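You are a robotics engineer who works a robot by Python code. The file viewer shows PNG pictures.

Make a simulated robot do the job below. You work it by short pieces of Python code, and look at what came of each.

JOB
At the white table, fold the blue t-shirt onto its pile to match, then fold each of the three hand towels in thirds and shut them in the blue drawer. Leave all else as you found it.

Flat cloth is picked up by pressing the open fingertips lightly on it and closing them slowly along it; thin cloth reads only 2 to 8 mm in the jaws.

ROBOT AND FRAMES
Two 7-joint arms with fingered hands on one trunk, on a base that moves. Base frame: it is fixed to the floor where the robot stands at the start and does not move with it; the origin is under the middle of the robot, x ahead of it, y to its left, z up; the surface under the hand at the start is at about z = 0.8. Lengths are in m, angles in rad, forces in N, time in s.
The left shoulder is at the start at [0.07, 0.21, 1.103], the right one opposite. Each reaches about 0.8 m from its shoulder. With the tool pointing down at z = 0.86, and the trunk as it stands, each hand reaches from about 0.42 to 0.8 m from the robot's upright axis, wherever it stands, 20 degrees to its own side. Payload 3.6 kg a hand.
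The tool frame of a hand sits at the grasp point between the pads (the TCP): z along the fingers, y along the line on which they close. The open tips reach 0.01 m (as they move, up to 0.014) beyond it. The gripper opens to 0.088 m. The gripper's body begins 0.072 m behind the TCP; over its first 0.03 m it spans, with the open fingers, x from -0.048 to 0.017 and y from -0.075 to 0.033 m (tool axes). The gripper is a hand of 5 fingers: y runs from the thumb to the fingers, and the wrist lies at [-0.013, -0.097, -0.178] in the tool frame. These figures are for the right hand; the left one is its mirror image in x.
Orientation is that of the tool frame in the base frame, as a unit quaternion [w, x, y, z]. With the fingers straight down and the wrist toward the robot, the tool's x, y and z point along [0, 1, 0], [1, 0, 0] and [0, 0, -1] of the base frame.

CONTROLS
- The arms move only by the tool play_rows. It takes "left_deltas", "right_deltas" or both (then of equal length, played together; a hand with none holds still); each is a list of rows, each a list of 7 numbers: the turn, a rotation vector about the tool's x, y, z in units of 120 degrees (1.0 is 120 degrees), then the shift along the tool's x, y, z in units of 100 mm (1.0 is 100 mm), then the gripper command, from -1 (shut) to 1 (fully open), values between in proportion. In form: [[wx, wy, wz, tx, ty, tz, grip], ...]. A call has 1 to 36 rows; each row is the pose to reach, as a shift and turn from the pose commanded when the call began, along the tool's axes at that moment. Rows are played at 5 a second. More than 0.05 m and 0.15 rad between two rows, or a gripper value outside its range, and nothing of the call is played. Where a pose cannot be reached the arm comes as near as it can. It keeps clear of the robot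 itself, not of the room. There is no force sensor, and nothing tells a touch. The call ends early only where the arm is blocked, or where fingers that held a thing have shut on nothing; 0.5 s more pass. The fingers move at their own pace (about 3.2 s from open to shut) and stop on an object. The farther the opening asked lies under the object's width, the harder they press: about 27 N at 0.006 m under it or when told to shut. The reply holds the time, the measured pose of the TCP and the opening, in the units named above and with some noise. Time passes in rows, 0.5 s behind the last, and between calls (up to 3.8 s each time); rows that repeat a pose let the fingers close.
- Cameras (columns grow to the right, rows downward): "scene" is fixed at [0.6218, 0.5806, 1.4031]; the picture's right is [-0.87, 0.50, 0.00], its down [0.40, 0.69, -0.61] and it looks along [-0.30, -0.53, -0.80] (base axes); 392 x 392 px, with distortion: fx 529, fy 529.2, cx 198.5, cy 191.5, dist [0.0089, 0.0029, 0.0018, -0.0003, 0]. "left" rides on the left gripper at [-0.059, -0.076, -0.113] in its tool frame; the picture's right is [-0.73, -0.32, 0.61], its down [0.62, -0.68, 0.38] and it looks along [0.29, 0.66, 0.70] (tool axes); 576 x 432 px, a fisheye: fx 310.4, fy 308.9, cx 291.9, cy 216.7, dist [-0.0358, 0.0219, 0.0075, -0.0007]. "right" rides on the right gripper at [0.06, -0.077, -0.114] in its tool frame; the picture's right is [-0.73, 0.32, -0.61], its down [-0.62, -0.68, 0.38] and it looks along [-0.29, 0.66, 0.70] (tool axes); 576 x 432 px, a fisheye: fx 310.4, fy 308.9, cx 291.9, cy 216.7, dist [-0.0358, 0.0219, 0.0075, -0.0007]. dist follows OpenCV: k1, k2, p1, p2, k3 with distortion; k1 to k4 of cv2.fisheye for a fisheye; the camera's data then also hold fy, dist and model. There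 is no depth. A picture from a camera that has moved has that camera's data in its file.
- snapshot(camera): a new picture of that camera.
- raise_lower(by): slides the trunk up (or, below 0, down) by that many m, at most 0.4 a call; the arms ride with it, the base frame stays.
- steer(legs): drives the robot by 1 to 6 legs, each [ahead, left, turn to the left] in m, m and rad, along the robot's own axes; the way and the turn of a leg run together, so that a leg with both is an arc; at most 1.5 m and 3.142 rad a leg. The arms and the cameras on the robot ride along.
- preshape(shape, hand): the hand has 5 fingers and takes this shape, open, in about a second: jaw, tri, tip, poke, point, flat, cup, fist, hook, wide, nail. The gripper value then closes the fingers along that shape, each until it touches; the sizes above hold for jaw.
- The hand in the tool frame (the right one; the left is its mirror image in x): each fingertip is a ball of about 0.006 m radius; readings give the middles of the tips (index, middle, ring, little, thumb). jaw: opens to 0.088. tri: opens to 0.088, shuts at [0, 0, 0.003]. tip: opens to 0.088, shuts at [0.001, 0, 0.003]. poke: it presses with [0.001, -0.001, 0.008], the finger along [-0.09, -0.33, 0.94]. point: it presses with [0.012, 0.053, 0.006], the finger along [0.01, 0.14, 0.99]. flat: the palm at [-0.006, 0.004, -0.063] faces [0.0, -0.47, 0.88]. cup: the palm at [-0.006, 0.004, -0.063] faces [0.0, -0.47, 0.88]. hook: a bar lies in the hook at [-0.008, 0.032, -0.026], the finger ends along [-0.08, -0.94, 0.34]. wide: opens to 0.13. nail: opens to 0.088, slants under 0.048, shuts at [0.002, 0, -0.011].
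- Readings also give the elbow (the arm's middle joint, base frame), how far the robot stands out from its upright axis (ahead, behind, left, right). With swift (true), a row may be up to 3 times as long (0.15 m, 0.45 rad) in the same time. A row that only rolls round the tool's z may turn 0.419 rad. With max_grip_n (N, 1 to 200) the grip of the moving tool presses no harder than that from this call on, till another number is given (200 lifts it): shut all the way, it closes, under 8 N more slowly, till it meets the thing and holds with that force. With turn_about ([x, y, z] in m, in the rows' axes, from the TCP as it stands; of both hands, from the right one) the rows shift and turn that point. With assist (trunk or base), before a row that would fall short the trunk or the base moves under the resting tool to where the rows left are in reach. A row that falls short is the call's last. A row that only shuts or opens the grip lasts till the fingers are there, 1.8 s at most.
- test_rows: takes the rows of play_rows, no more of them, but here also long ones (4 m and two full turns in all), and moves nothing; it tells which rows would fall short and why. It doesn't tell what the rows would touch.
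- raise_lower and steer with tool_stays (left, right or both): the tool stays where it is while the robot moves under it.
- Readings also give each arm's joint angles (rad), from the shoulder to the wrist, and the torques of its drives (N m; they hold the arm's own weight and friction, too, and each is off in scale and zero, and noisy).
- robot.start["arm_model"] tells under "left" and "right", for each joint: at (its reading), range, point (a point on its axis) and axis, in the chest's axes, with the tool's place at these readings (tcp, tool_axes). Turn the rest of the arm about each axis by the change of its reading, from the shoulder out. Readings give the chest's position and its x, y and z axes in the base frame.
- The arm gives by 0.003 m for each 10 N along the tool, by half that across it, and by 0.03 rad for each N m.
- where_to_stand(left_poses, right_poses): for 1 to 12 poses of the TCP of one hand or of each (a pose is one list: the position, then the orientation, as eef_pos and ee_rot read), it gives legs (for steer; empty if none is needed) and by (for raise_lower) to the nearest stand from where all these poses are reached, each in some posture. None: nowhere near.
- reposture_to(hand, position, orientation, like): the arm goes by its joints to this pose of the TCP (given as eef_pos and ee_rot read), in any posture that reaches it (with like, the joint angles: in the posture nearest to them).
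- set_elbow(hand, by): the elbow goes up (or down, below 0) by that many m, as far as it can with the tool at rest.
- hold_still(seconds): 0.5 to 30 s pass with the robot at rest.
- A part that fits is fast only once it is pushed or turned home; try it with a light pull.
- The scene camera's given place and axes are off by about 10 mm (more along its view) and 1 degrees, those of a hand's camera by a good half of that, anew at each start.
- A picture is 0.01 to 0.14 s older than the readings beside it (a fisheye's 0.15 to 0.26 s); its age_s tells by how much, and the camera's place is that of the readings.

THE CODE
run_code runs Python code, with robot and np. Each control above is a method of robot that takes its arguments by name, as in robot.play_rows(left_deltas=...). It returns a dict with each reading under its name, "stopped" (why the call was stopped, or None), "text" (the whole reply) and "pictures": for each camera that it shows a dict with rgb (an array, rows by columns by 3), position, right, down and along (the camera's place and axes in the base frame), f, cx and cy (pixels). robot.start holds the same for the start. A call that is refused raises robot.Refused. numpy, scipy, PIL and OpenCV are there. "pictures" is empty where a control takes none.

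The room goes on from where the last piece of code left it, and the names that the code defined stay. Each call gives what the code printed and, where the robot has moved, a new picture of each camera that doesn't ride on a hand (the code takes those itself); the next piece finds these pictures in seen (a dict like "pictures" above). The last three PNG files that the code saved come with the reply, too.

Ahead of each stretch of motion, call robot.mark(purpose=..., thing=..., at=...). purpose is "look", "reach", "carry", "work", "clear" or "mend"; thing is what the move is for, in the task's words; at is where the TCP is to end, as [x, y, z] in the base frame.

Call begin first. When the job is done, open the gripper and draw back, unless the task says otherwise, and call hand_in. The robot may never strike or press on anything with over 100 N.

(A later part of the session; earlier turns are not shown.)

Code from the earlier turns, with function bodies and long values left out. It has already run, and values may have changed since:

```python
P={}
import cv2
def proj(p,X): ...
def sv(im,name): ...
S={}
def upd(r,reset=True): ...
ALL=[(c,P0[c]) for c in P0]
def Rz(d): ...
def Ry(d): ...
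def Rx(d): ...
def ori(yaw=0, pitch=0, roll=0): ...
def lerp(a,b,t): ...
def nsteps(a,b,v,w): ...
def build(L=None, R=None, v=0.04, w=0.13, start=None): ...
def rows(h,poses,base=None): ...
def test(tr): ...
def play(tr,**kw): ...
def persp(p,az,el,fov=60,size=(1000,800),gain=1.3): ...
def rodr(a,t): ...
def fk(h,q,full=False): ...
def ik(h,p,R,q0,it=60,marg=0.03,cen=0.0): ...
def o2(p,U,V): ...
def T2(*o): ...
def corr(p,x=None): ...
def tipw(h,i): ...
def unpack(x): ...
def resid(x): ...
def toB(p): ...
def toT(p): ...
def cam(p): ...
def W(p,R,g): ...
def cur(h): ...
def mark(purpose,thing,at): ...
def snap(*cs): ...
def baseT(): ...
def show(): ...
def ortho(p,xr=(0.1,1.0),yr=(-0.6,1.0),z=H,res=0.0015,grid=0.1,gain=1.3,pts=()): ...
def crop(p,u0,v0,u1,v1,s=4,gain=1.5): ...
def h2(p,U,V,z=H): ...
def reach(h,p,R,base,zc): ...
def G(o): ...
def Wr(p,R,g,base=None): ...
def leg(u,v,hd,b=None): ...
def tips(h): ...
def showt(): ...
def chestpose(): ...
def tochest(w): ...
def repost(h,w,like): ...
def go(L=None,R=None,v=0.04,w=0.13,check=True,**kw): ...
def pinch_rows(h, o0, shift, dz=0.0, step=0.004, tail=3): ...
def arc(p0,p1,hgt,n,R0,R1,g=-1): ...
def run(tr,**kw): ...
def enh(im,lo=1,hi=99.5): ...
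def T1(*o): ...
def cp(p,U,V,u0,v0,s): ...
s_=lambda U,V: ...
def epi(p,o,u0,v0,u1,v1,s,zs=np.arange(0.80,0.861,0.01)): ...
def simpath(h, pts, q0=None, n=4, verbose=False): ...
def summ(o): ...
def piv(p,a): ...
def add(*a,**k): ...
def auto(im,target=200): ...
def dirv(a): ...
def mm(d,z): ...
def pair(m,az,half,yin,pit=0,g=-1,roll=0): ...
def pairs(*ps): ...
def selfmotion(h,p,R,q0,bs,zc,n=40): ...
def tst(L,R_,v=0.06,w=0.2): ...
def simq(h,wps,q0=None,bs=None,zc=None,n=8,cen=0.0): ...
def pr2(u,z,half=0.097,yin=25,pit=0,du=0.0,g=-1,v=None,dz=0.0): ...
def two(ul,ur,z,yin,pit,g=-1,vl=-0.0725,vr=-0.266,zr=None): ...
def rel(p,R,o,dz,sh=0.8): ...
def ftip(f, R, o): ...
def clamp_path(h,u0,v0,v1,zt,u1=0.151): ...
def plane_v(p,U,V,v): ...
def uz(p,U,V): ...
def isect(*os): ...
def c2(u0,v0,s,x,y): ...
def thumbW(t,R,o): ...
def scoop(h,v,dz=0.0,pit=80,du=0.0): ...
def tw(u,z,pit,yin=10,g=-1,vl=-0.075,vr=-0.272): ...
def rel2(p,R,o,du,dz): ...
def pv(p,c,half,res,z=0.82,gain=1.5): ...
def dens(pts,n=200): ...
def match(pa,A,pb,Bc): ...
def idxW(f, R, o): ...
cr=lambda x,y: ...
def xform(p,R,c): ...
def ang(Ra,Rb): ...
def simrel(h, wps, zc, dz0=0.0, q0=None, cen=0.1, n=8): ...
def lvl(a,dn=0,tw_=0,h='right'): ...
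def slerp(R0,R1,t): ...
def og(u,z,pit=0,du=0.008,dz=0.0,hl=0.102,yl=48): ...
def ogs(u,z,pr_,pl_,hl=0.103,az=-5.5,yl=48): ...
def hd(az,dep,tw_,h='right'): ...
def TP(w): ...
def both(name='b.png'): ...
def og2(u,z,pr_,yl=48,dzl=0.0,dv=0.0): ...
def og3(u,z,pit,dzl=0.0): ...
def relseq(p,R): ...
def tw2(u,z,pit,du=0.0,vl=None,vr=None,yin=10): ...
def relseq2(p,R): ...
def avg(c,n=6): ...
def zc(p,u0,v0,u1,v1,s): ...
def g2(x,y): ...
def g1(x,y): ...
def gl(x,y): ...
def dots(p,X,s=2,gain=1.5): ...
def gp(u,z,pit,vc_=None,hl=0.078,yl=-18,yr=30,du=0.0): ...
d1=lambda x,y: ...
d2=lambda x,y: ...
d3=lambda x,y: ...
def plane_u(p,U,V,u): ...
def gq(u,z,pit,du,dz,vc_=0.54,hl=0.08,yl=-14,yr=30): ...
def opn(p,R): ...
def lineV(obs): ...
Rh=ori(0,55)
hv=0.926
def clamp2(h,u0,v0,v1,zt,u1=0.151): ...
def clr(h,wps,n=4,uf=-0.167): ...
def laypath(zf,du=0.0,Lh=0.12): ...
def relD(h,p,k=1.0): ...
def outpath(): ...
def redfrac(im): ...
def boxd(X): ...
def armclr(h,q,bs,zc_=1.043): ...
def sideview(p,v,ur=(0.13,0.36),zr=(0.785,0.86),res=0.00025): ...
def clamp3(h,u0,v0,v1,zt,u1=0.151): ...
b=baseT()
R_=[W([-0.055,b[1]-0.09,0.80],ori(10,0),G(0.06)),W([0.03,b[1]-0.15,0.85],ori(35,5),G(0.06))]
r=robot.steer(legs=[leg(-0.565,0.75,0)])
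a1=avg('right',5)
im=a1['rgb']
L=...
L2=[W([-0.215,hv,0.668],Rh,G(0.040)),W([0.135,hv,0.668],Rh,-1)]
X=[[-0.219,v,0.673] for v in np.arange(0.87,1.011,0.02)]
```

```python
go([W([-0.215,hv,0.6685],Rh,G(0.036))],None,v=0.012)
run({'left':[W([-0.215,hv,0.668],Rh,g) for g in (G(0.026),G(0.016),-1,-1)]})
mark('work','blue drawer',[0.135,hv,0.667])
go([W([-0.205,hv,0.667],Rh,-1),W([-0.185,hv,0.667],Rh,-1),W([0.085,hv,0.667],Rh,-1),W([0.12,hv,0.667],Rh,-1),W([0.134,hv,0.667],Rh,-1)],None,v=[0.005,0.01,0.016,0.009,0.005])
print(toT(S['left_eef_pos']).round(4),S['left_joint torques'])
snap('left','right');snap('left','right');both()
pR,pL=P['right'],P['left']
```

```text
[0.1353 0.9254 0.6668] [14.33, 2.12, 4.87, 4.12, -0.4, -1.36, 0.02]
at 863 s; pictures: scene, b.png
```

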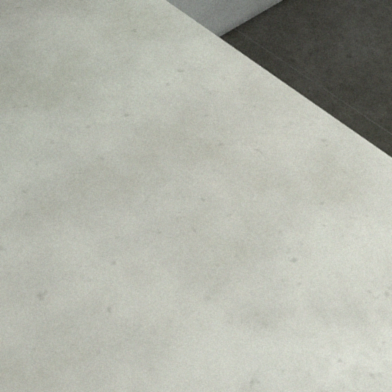

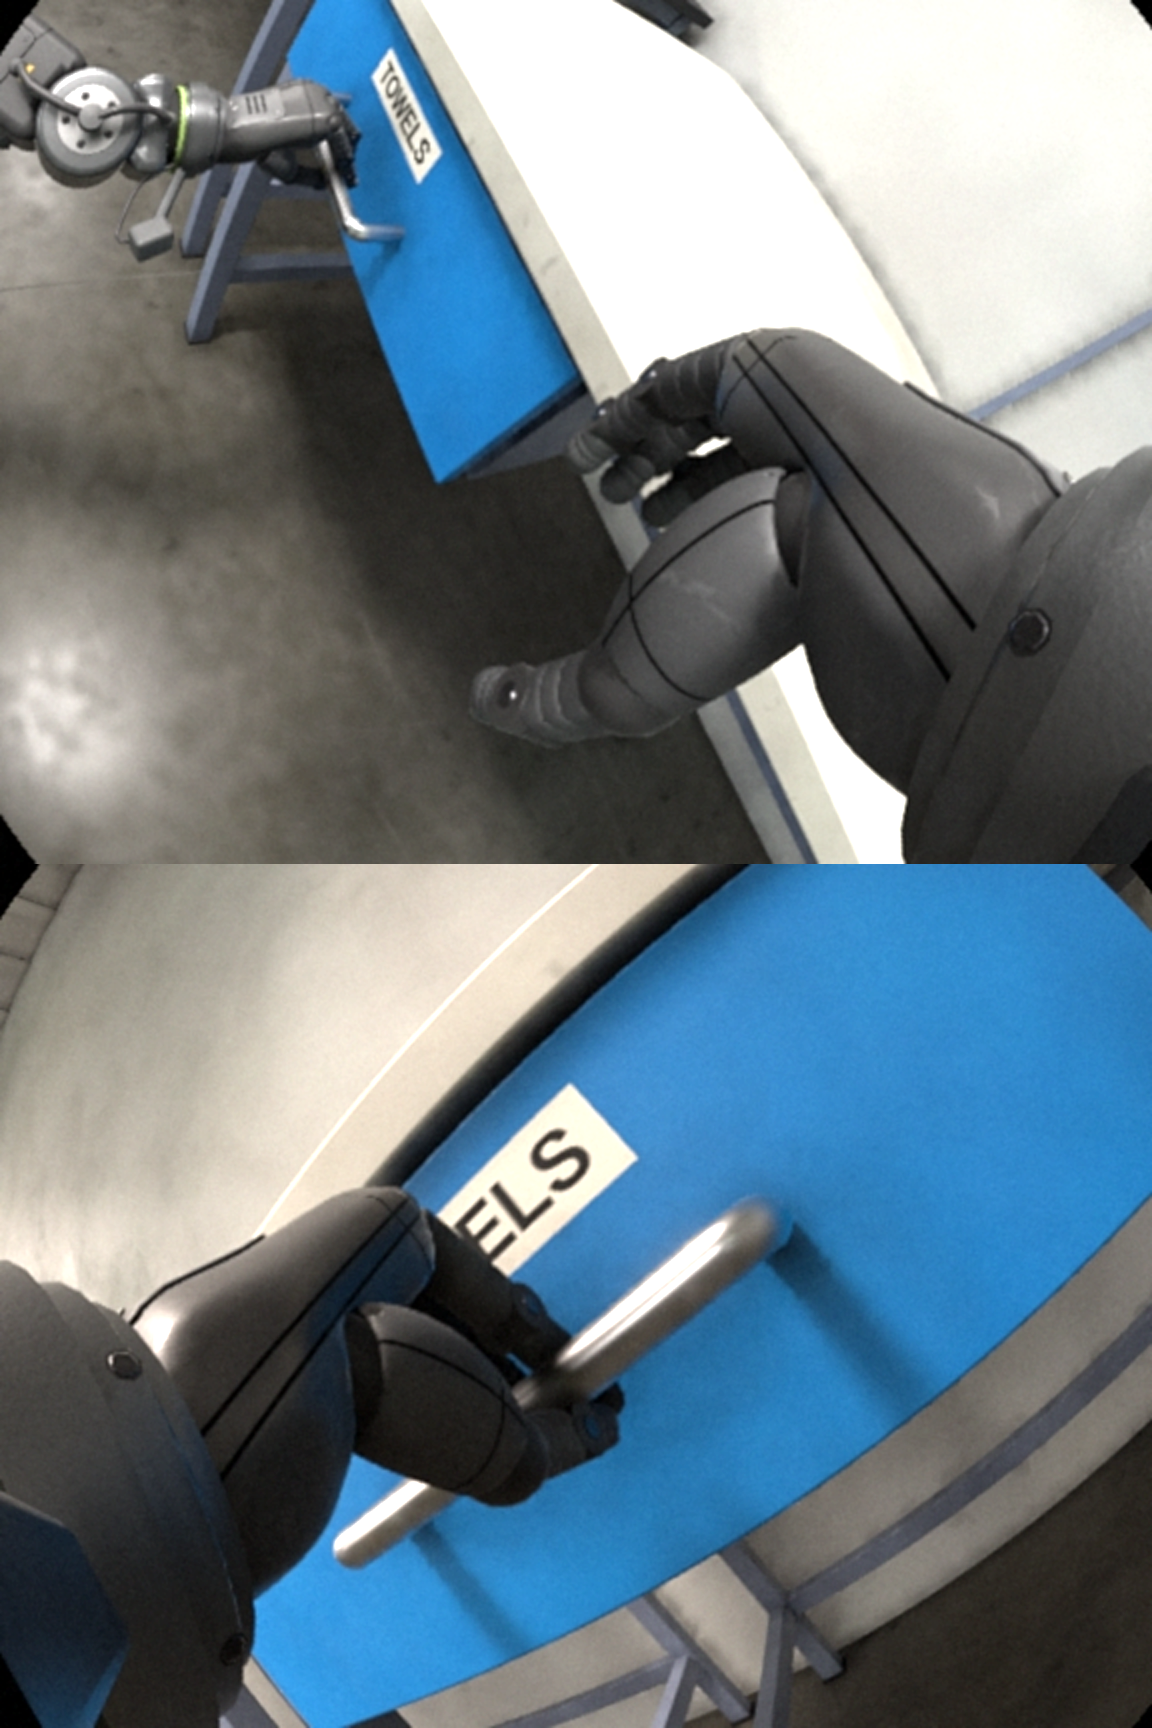

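```python
r0=P['right']['rgb'].copy()
go([W([0.142,hv,0.667],Rh,-1)],None,v=0.003)
print(toT(S['left_eef_pos']).round(4),S['left_joint torques'])
snap('left','right');snap('left','right')
print(plane_v(pR,438,483,0.688),'before')
z=lambda im:cv2.resize((255*(im[170:260,200:310]/255.)**0.6).astype(np.uint8),None,fx=8,fy=8,interpolation=cv2.INTER_CUBIC)
sv(np.hstack([z(r0),z(P['right']['rgb'])]),'g.png');both()
```

```text
[0.1422 0.9255 0.6665] [14.98, 2.52, 4.93, 3.45, -0.29, -1.37, 0.01]
[0.1597 0.688  0.6052] before
at 863 s; pictures: scene, g.png, b.png
```

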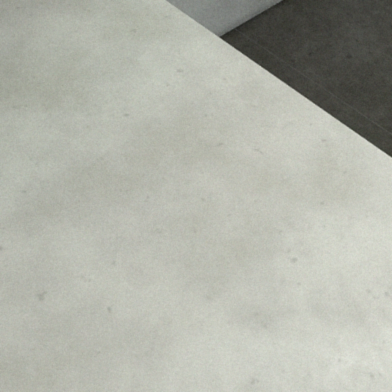

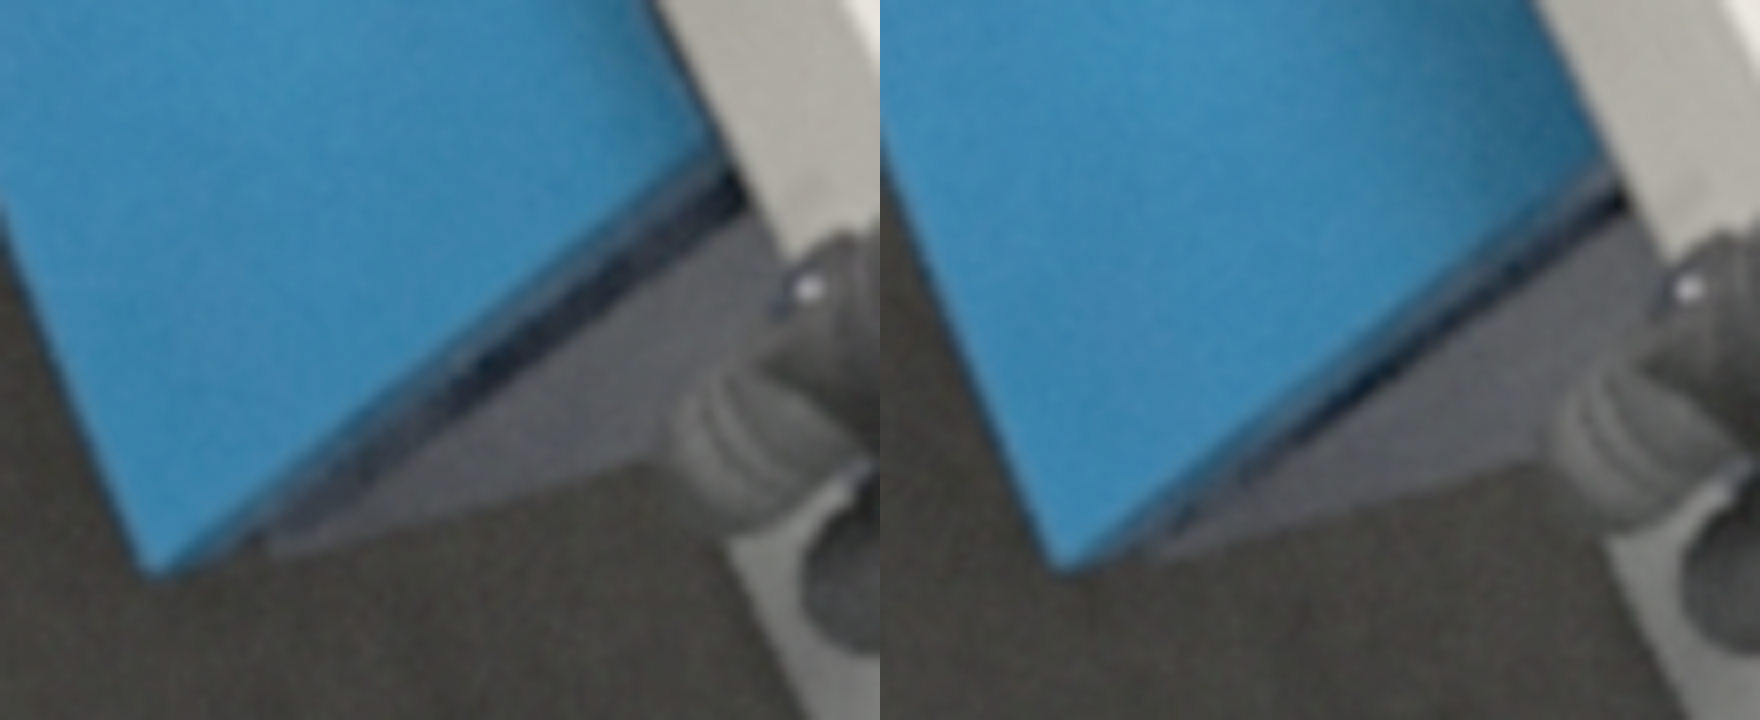

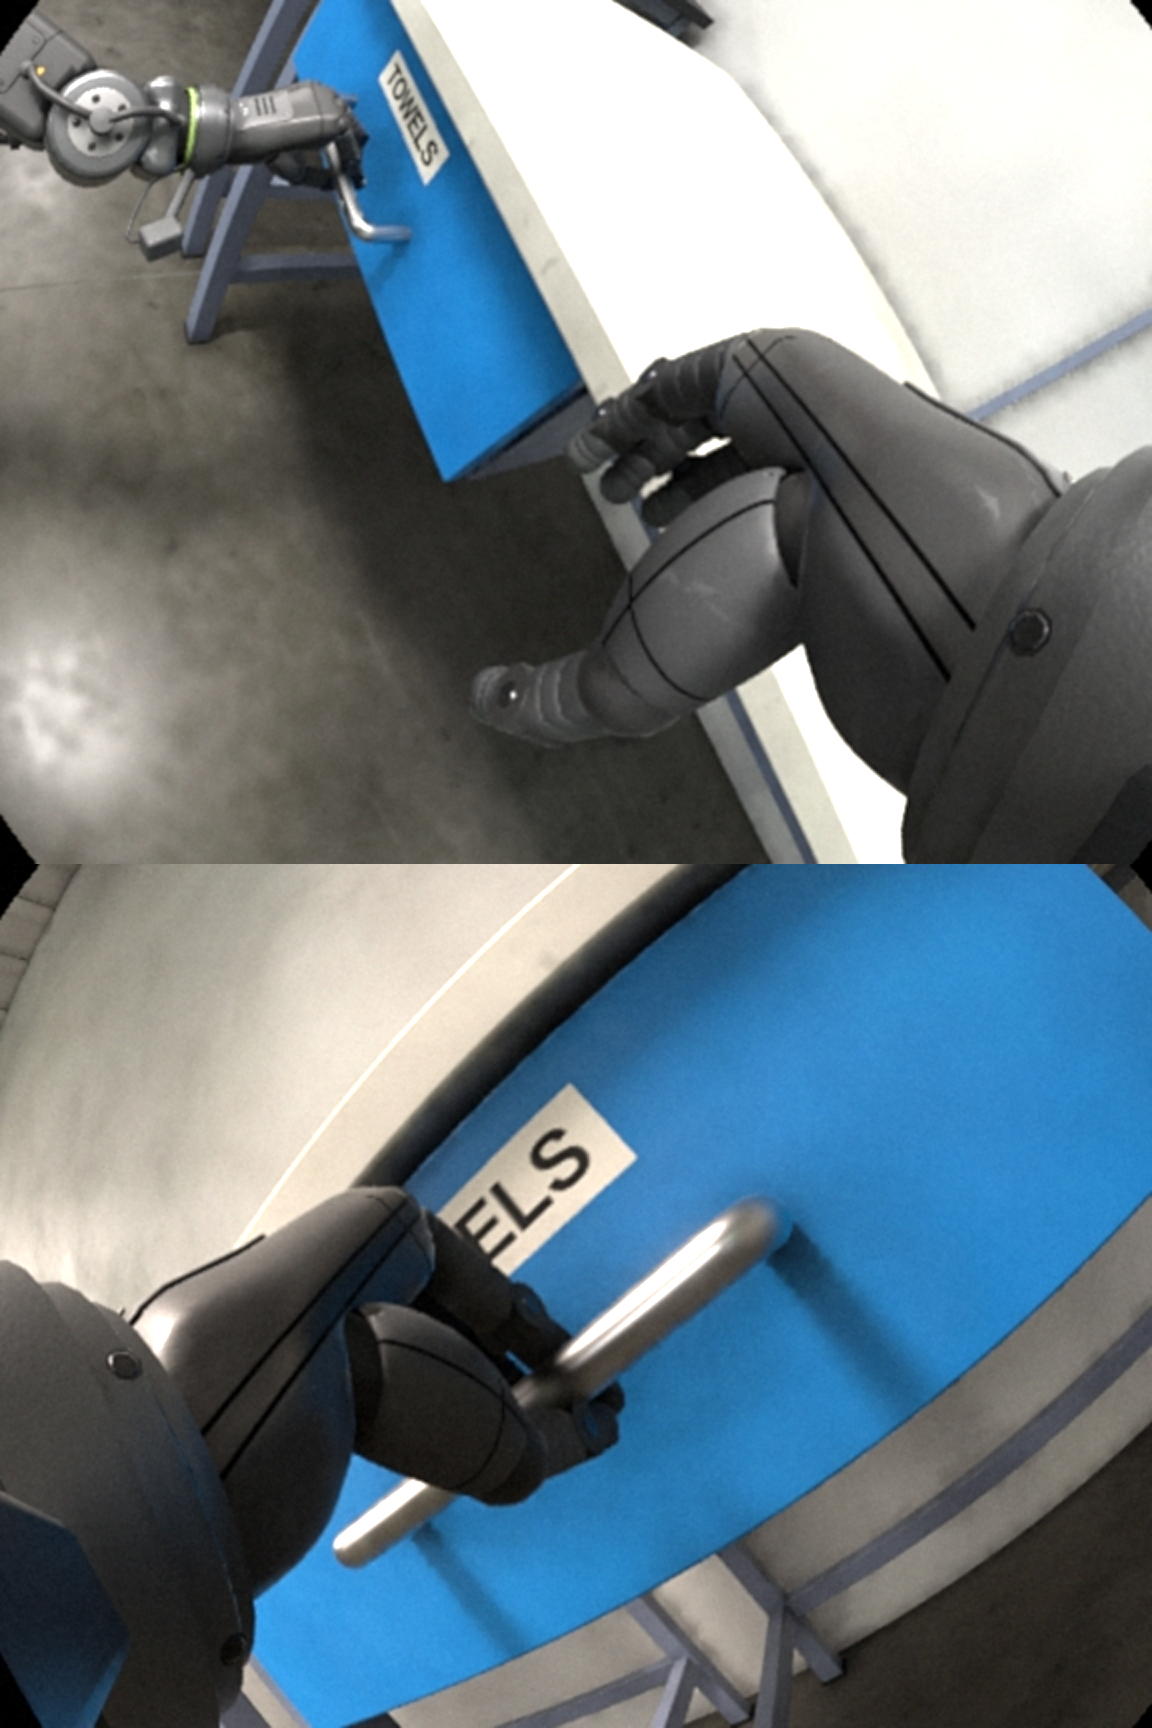

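```python
r0=P['right']['rgb'].copy();l0=P['left']['rgb'].copy()
go([W([0.1465,hv,0.667],Rh,-1)],None,v=0.0025)
print(toT(S['left_eef_pos']).round(4),S['left_joint torques'])
snap('left','right');snap('left','right')
def shift(a,b2,sl):
    f=lambda im:cv2.resize(im[sl].astype(np.float32).mean(2),None,fx=4,fy=4,interpolation=cv2.INTER_CUBIC)
    A,B=f(a),f(b2);res=cv2.matchTemplate(B,A[24:-24,24:-24],cv2.TM_CCOEFF_NORMED);_,m,_,loc=cv2.minMaxLoc(res);return (np.array(loc)-24)/4,round(m,3)
print('label in right cam',shift(r0,P['right']['rgb'],np.s_[25:100,185:228]),'corner',shift(r0,P['right']['rgb'],np.s_[205:255,200:240]),'table mark',shift(r0,P['right']['rgb'],np.s_[0:40,300:370]))
print('label in left cam',shift(l0,P['left']['rgb'],np.s_[100:180,250:330]))
sv(np.hstack([z(r0),z(P['right']['rgb'])]),'g.png')
```

```text
[0.1448 0.9258 0.6658] [18.39, 3.15, 6.49, 4.1, -0.37, -1.6, 0.0]
label in right cam (array([1.  , 0.75]), 0.985) corner (array([1., 0.]), 0.998) table mark (array([-0.25,  0.25]), 0.999)
label in left cam (array([-1., -1.]), 0.995)
at 864 s; pictures: scene, g.png
```

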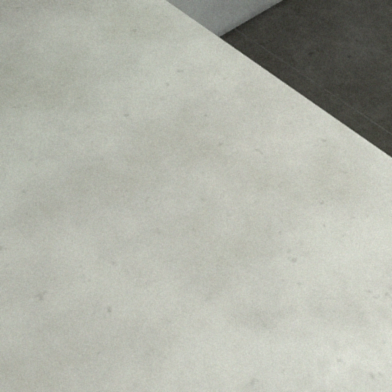

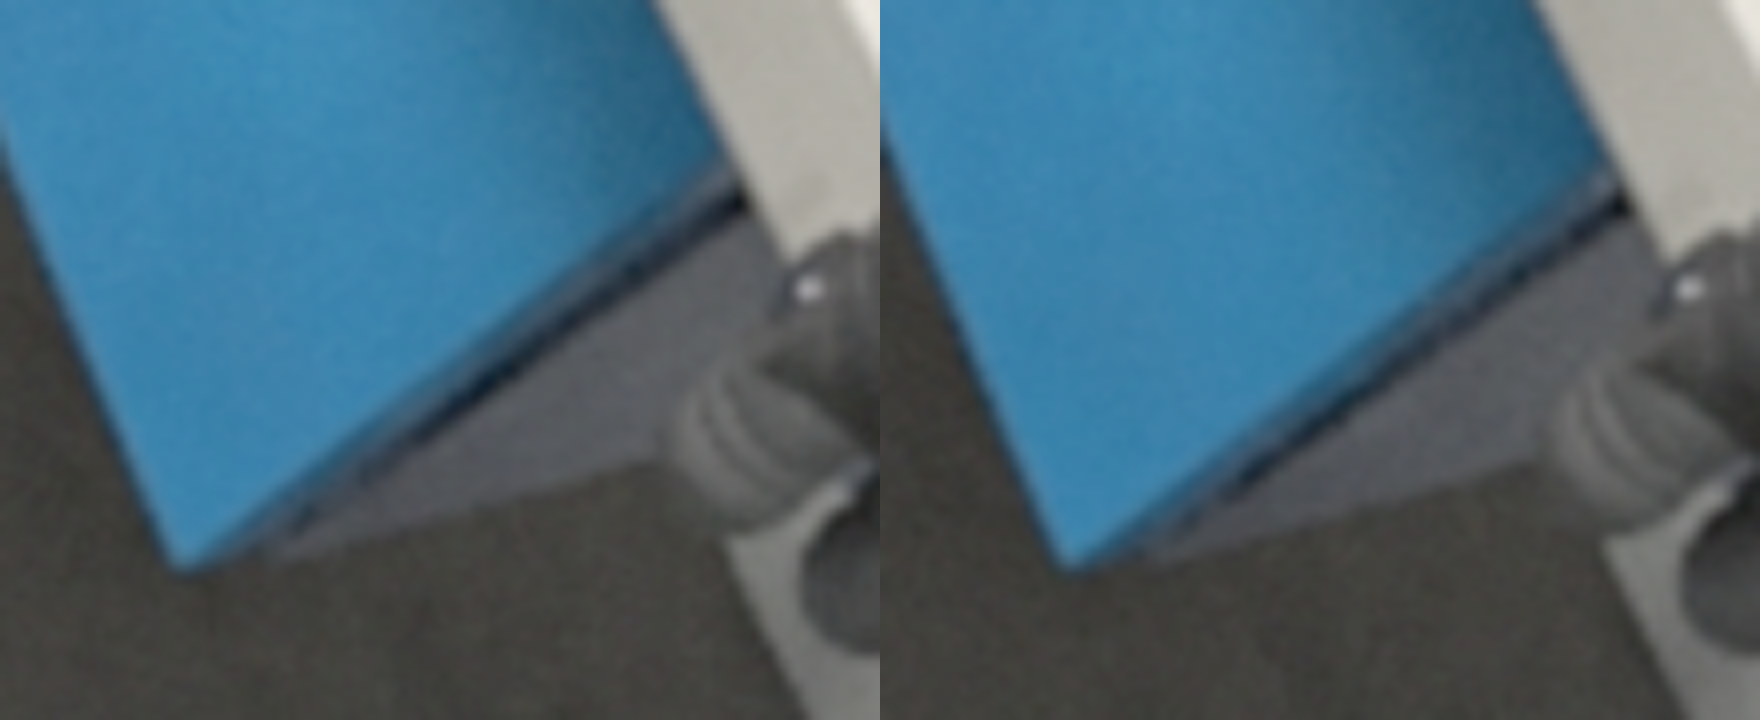

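```python
mark('clear','blue drawer',[-0.02,hv,0.80])
r1=P['right']['rgb'].copy()
seq=[W([0.145,hv,0.667],Rh,G(0.012)),W([0.1445,hv,0.667],Rh,G(0.018)),W([0.144,hv,0.6675],Rh,G(0.024)),W([0.143,hv,0.668],Rh,G(0.03)),W([0.141,hv,0.6685],Rh,G(0.036)),W([0.138,hv,0.669],Rh,G(0.042)),W([0.133,hv,0.672],Rh,G(0.046)),W([0.122,hv,0.679],Rh,G(0.05)),W([0.10,hv,0.694],Rh,G(0.056)),W([0.07,hv,0.717],Rh,G(0.062)),W([0.04,hv,0.743],ori(0,52),G(0.07)),W([0.01,hv,0.77],ori(0,48),G(0.08)),W([-0.01,hv,0.79],ori(0,45),1),W([-0.02,hv,0.80],ori(0,43),1)]
run({'left':seq})
snap('left','right','scene');snap('left','right','scene');both()
print('label shift',shift(r1,P['right']['rgb'],np.s_[25:100,190:228]),'corner',shift(r1,P['right']['rgb'],np.s_[205:255,200:240]),S['left_opening'],S['right_opening'])
```

```text
label shift (array([0., 0.]), 0.974) corner (array([0.25, 0.5 ]), 0.997) 0.0876 0.0583
at 869 s; pictures: scene, b.png
```

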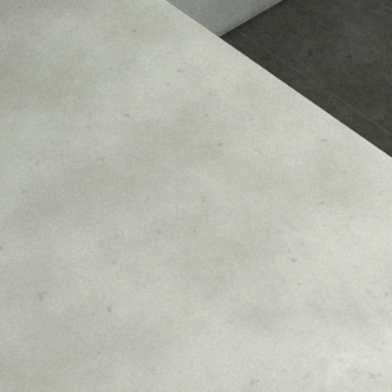

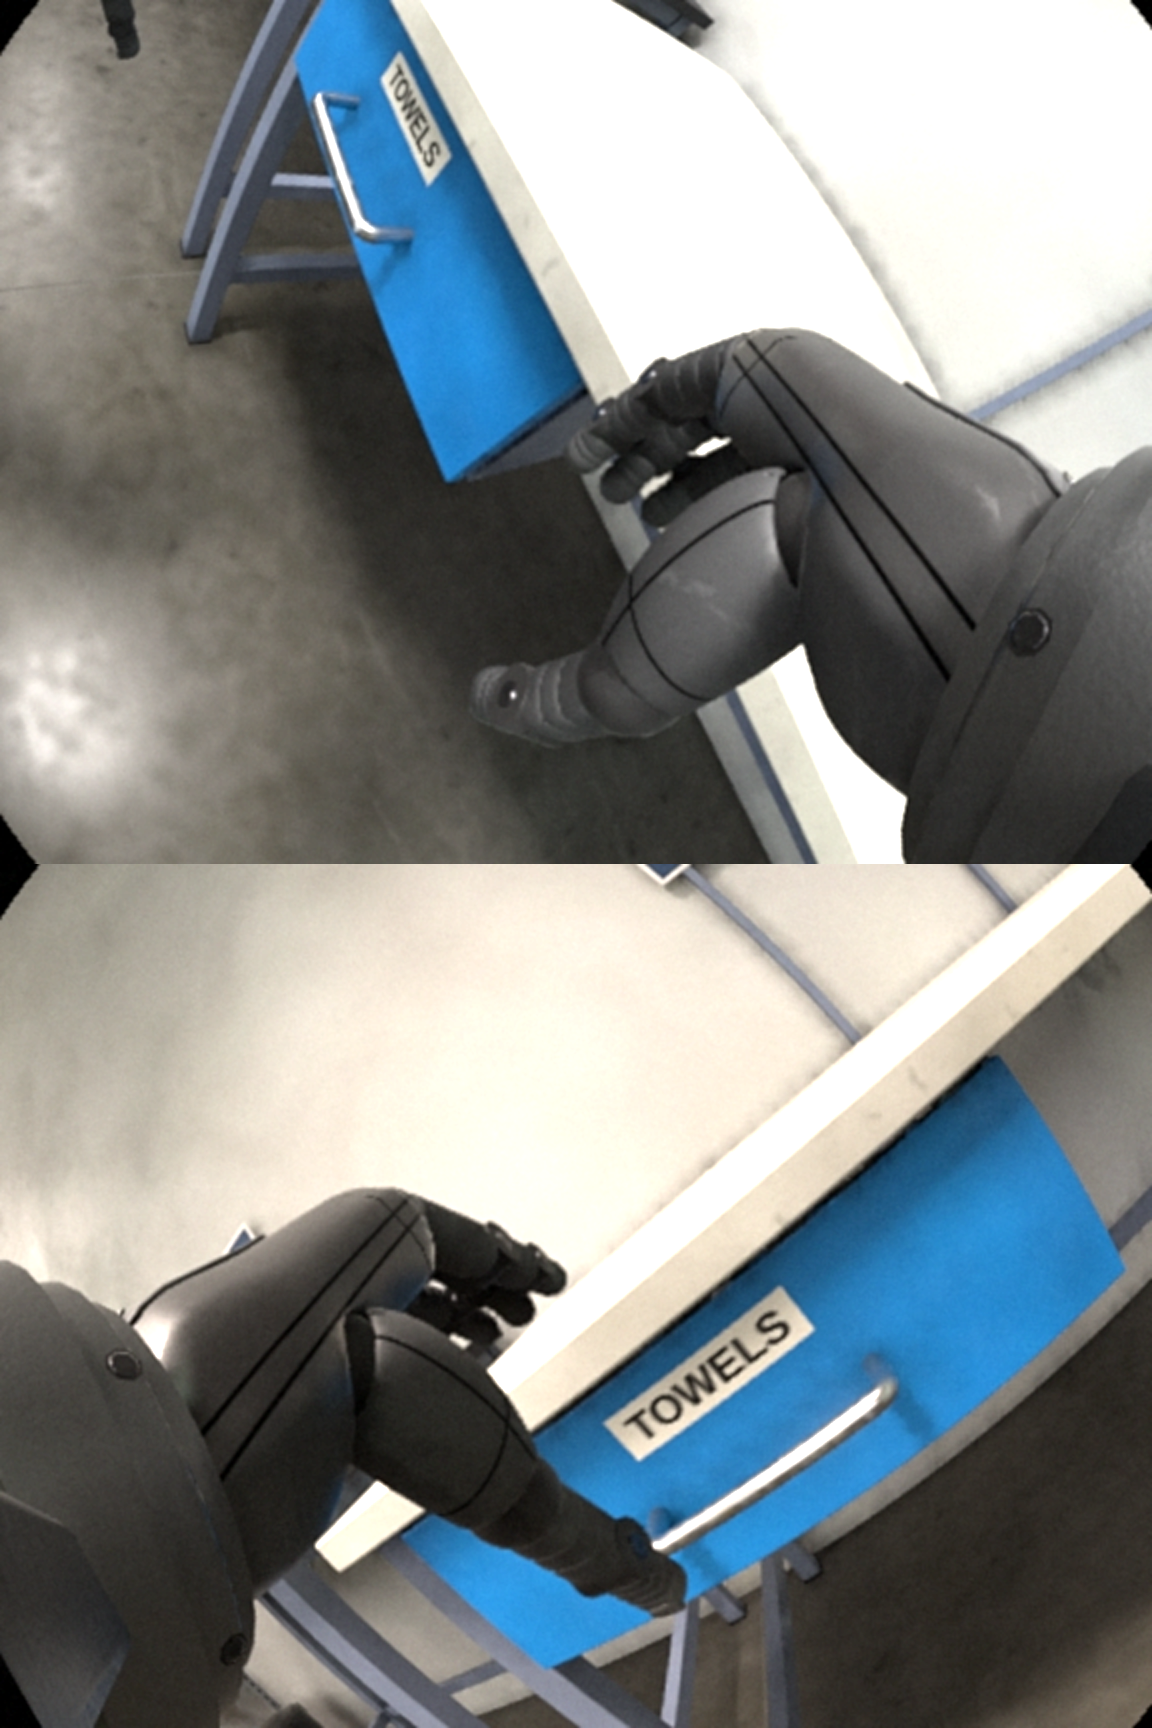

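```python
pR,pL=P['right'],P['left']
T2((pR,452,156),(pL,780,1286-864));T2((pR,429,185),(pL,814,1328-864));T2((pR,399,53),(pL,603,1421-864))
X=np.array([0.66,-0.57,0.87]);best=[]
for i,(c,p) in enumerate(ALL):
    if i<650 or c=='scene': continue
    q=cam(p);a,b2,ok=proj(q,X)
    if ok and 30<a<546 and 25<b2<400 and np.linalg.norm(q['position']-X)<0.9: best.append((i,c,int(a),int(b2),round(q['position'][2],2)))
print(best)
ims=[]
for i,c,a,b2,zz in [x for x in best if x[1]=='left'][-3:]:
    im=cv2.copyMakeBorder(ALL[i][1]['rgb'],70,70,70,70,cv2.BORDER_CONSTANT)[b2+70-50:b2+70+50,a+70-65:a+70+65]
    ims.append(cv2.resize((255*(im/255.)**0.6).astype(np.uint8),None,fx=5,fy=5,interpolation=cv2.INTER_CUBIC))
sv(np.hstack(ims),'g.png')
```

```text
[0.1686 0.8749 0.7453] [0.0018 0.0018]
[0.1681 0.8748 0.7144] [0.0013 0.0013]
[0.1673 1.0041 0.7455] [0.0033 0.0033]
[(656, 'right', 403, 250, np.float64(0.96)), (659, 'right', 403, 250, np.float64(0.96)), (667, 'left', 502, 133, np.float64(0.74)), (668, 'right', 339, 330, np.float64(0.75)), (670, 'left', 502, 133, np.float64(0.74)), (671, 'right', 339, 330, np.float64(0.75)), (675, 'left', 433, 43, np.float64(1.01)), (676, 'right', 392, 280, np.float64(1.01)), (678, 'left', 433, 43, np.float64(1.01)), (679, 'right', 392, 280, np.float64(1.01)), (682, 'right', 436, 213, np.float64(1.04)), (684, 'right', 436, 213, np.float64(1.04))]
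at 869 s; pictures: g.png
```

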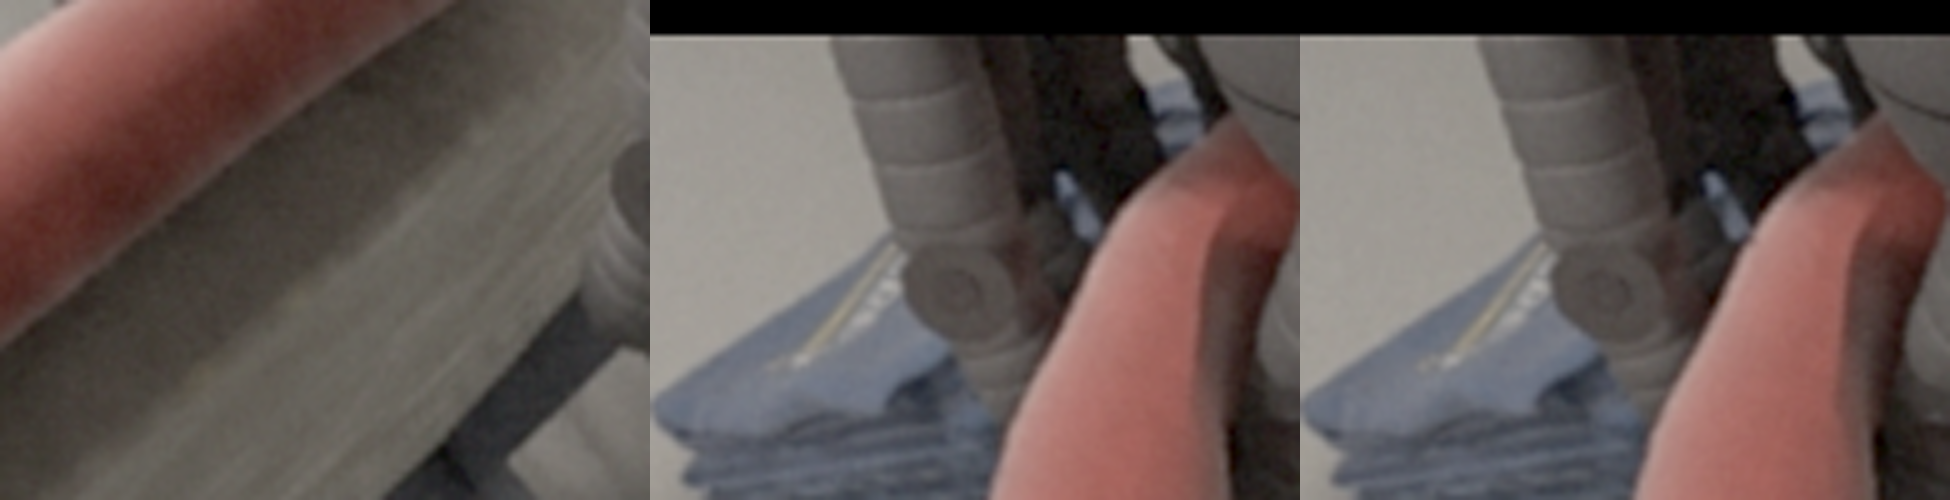

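Request:
hand_in()

```text
Handed in.
```

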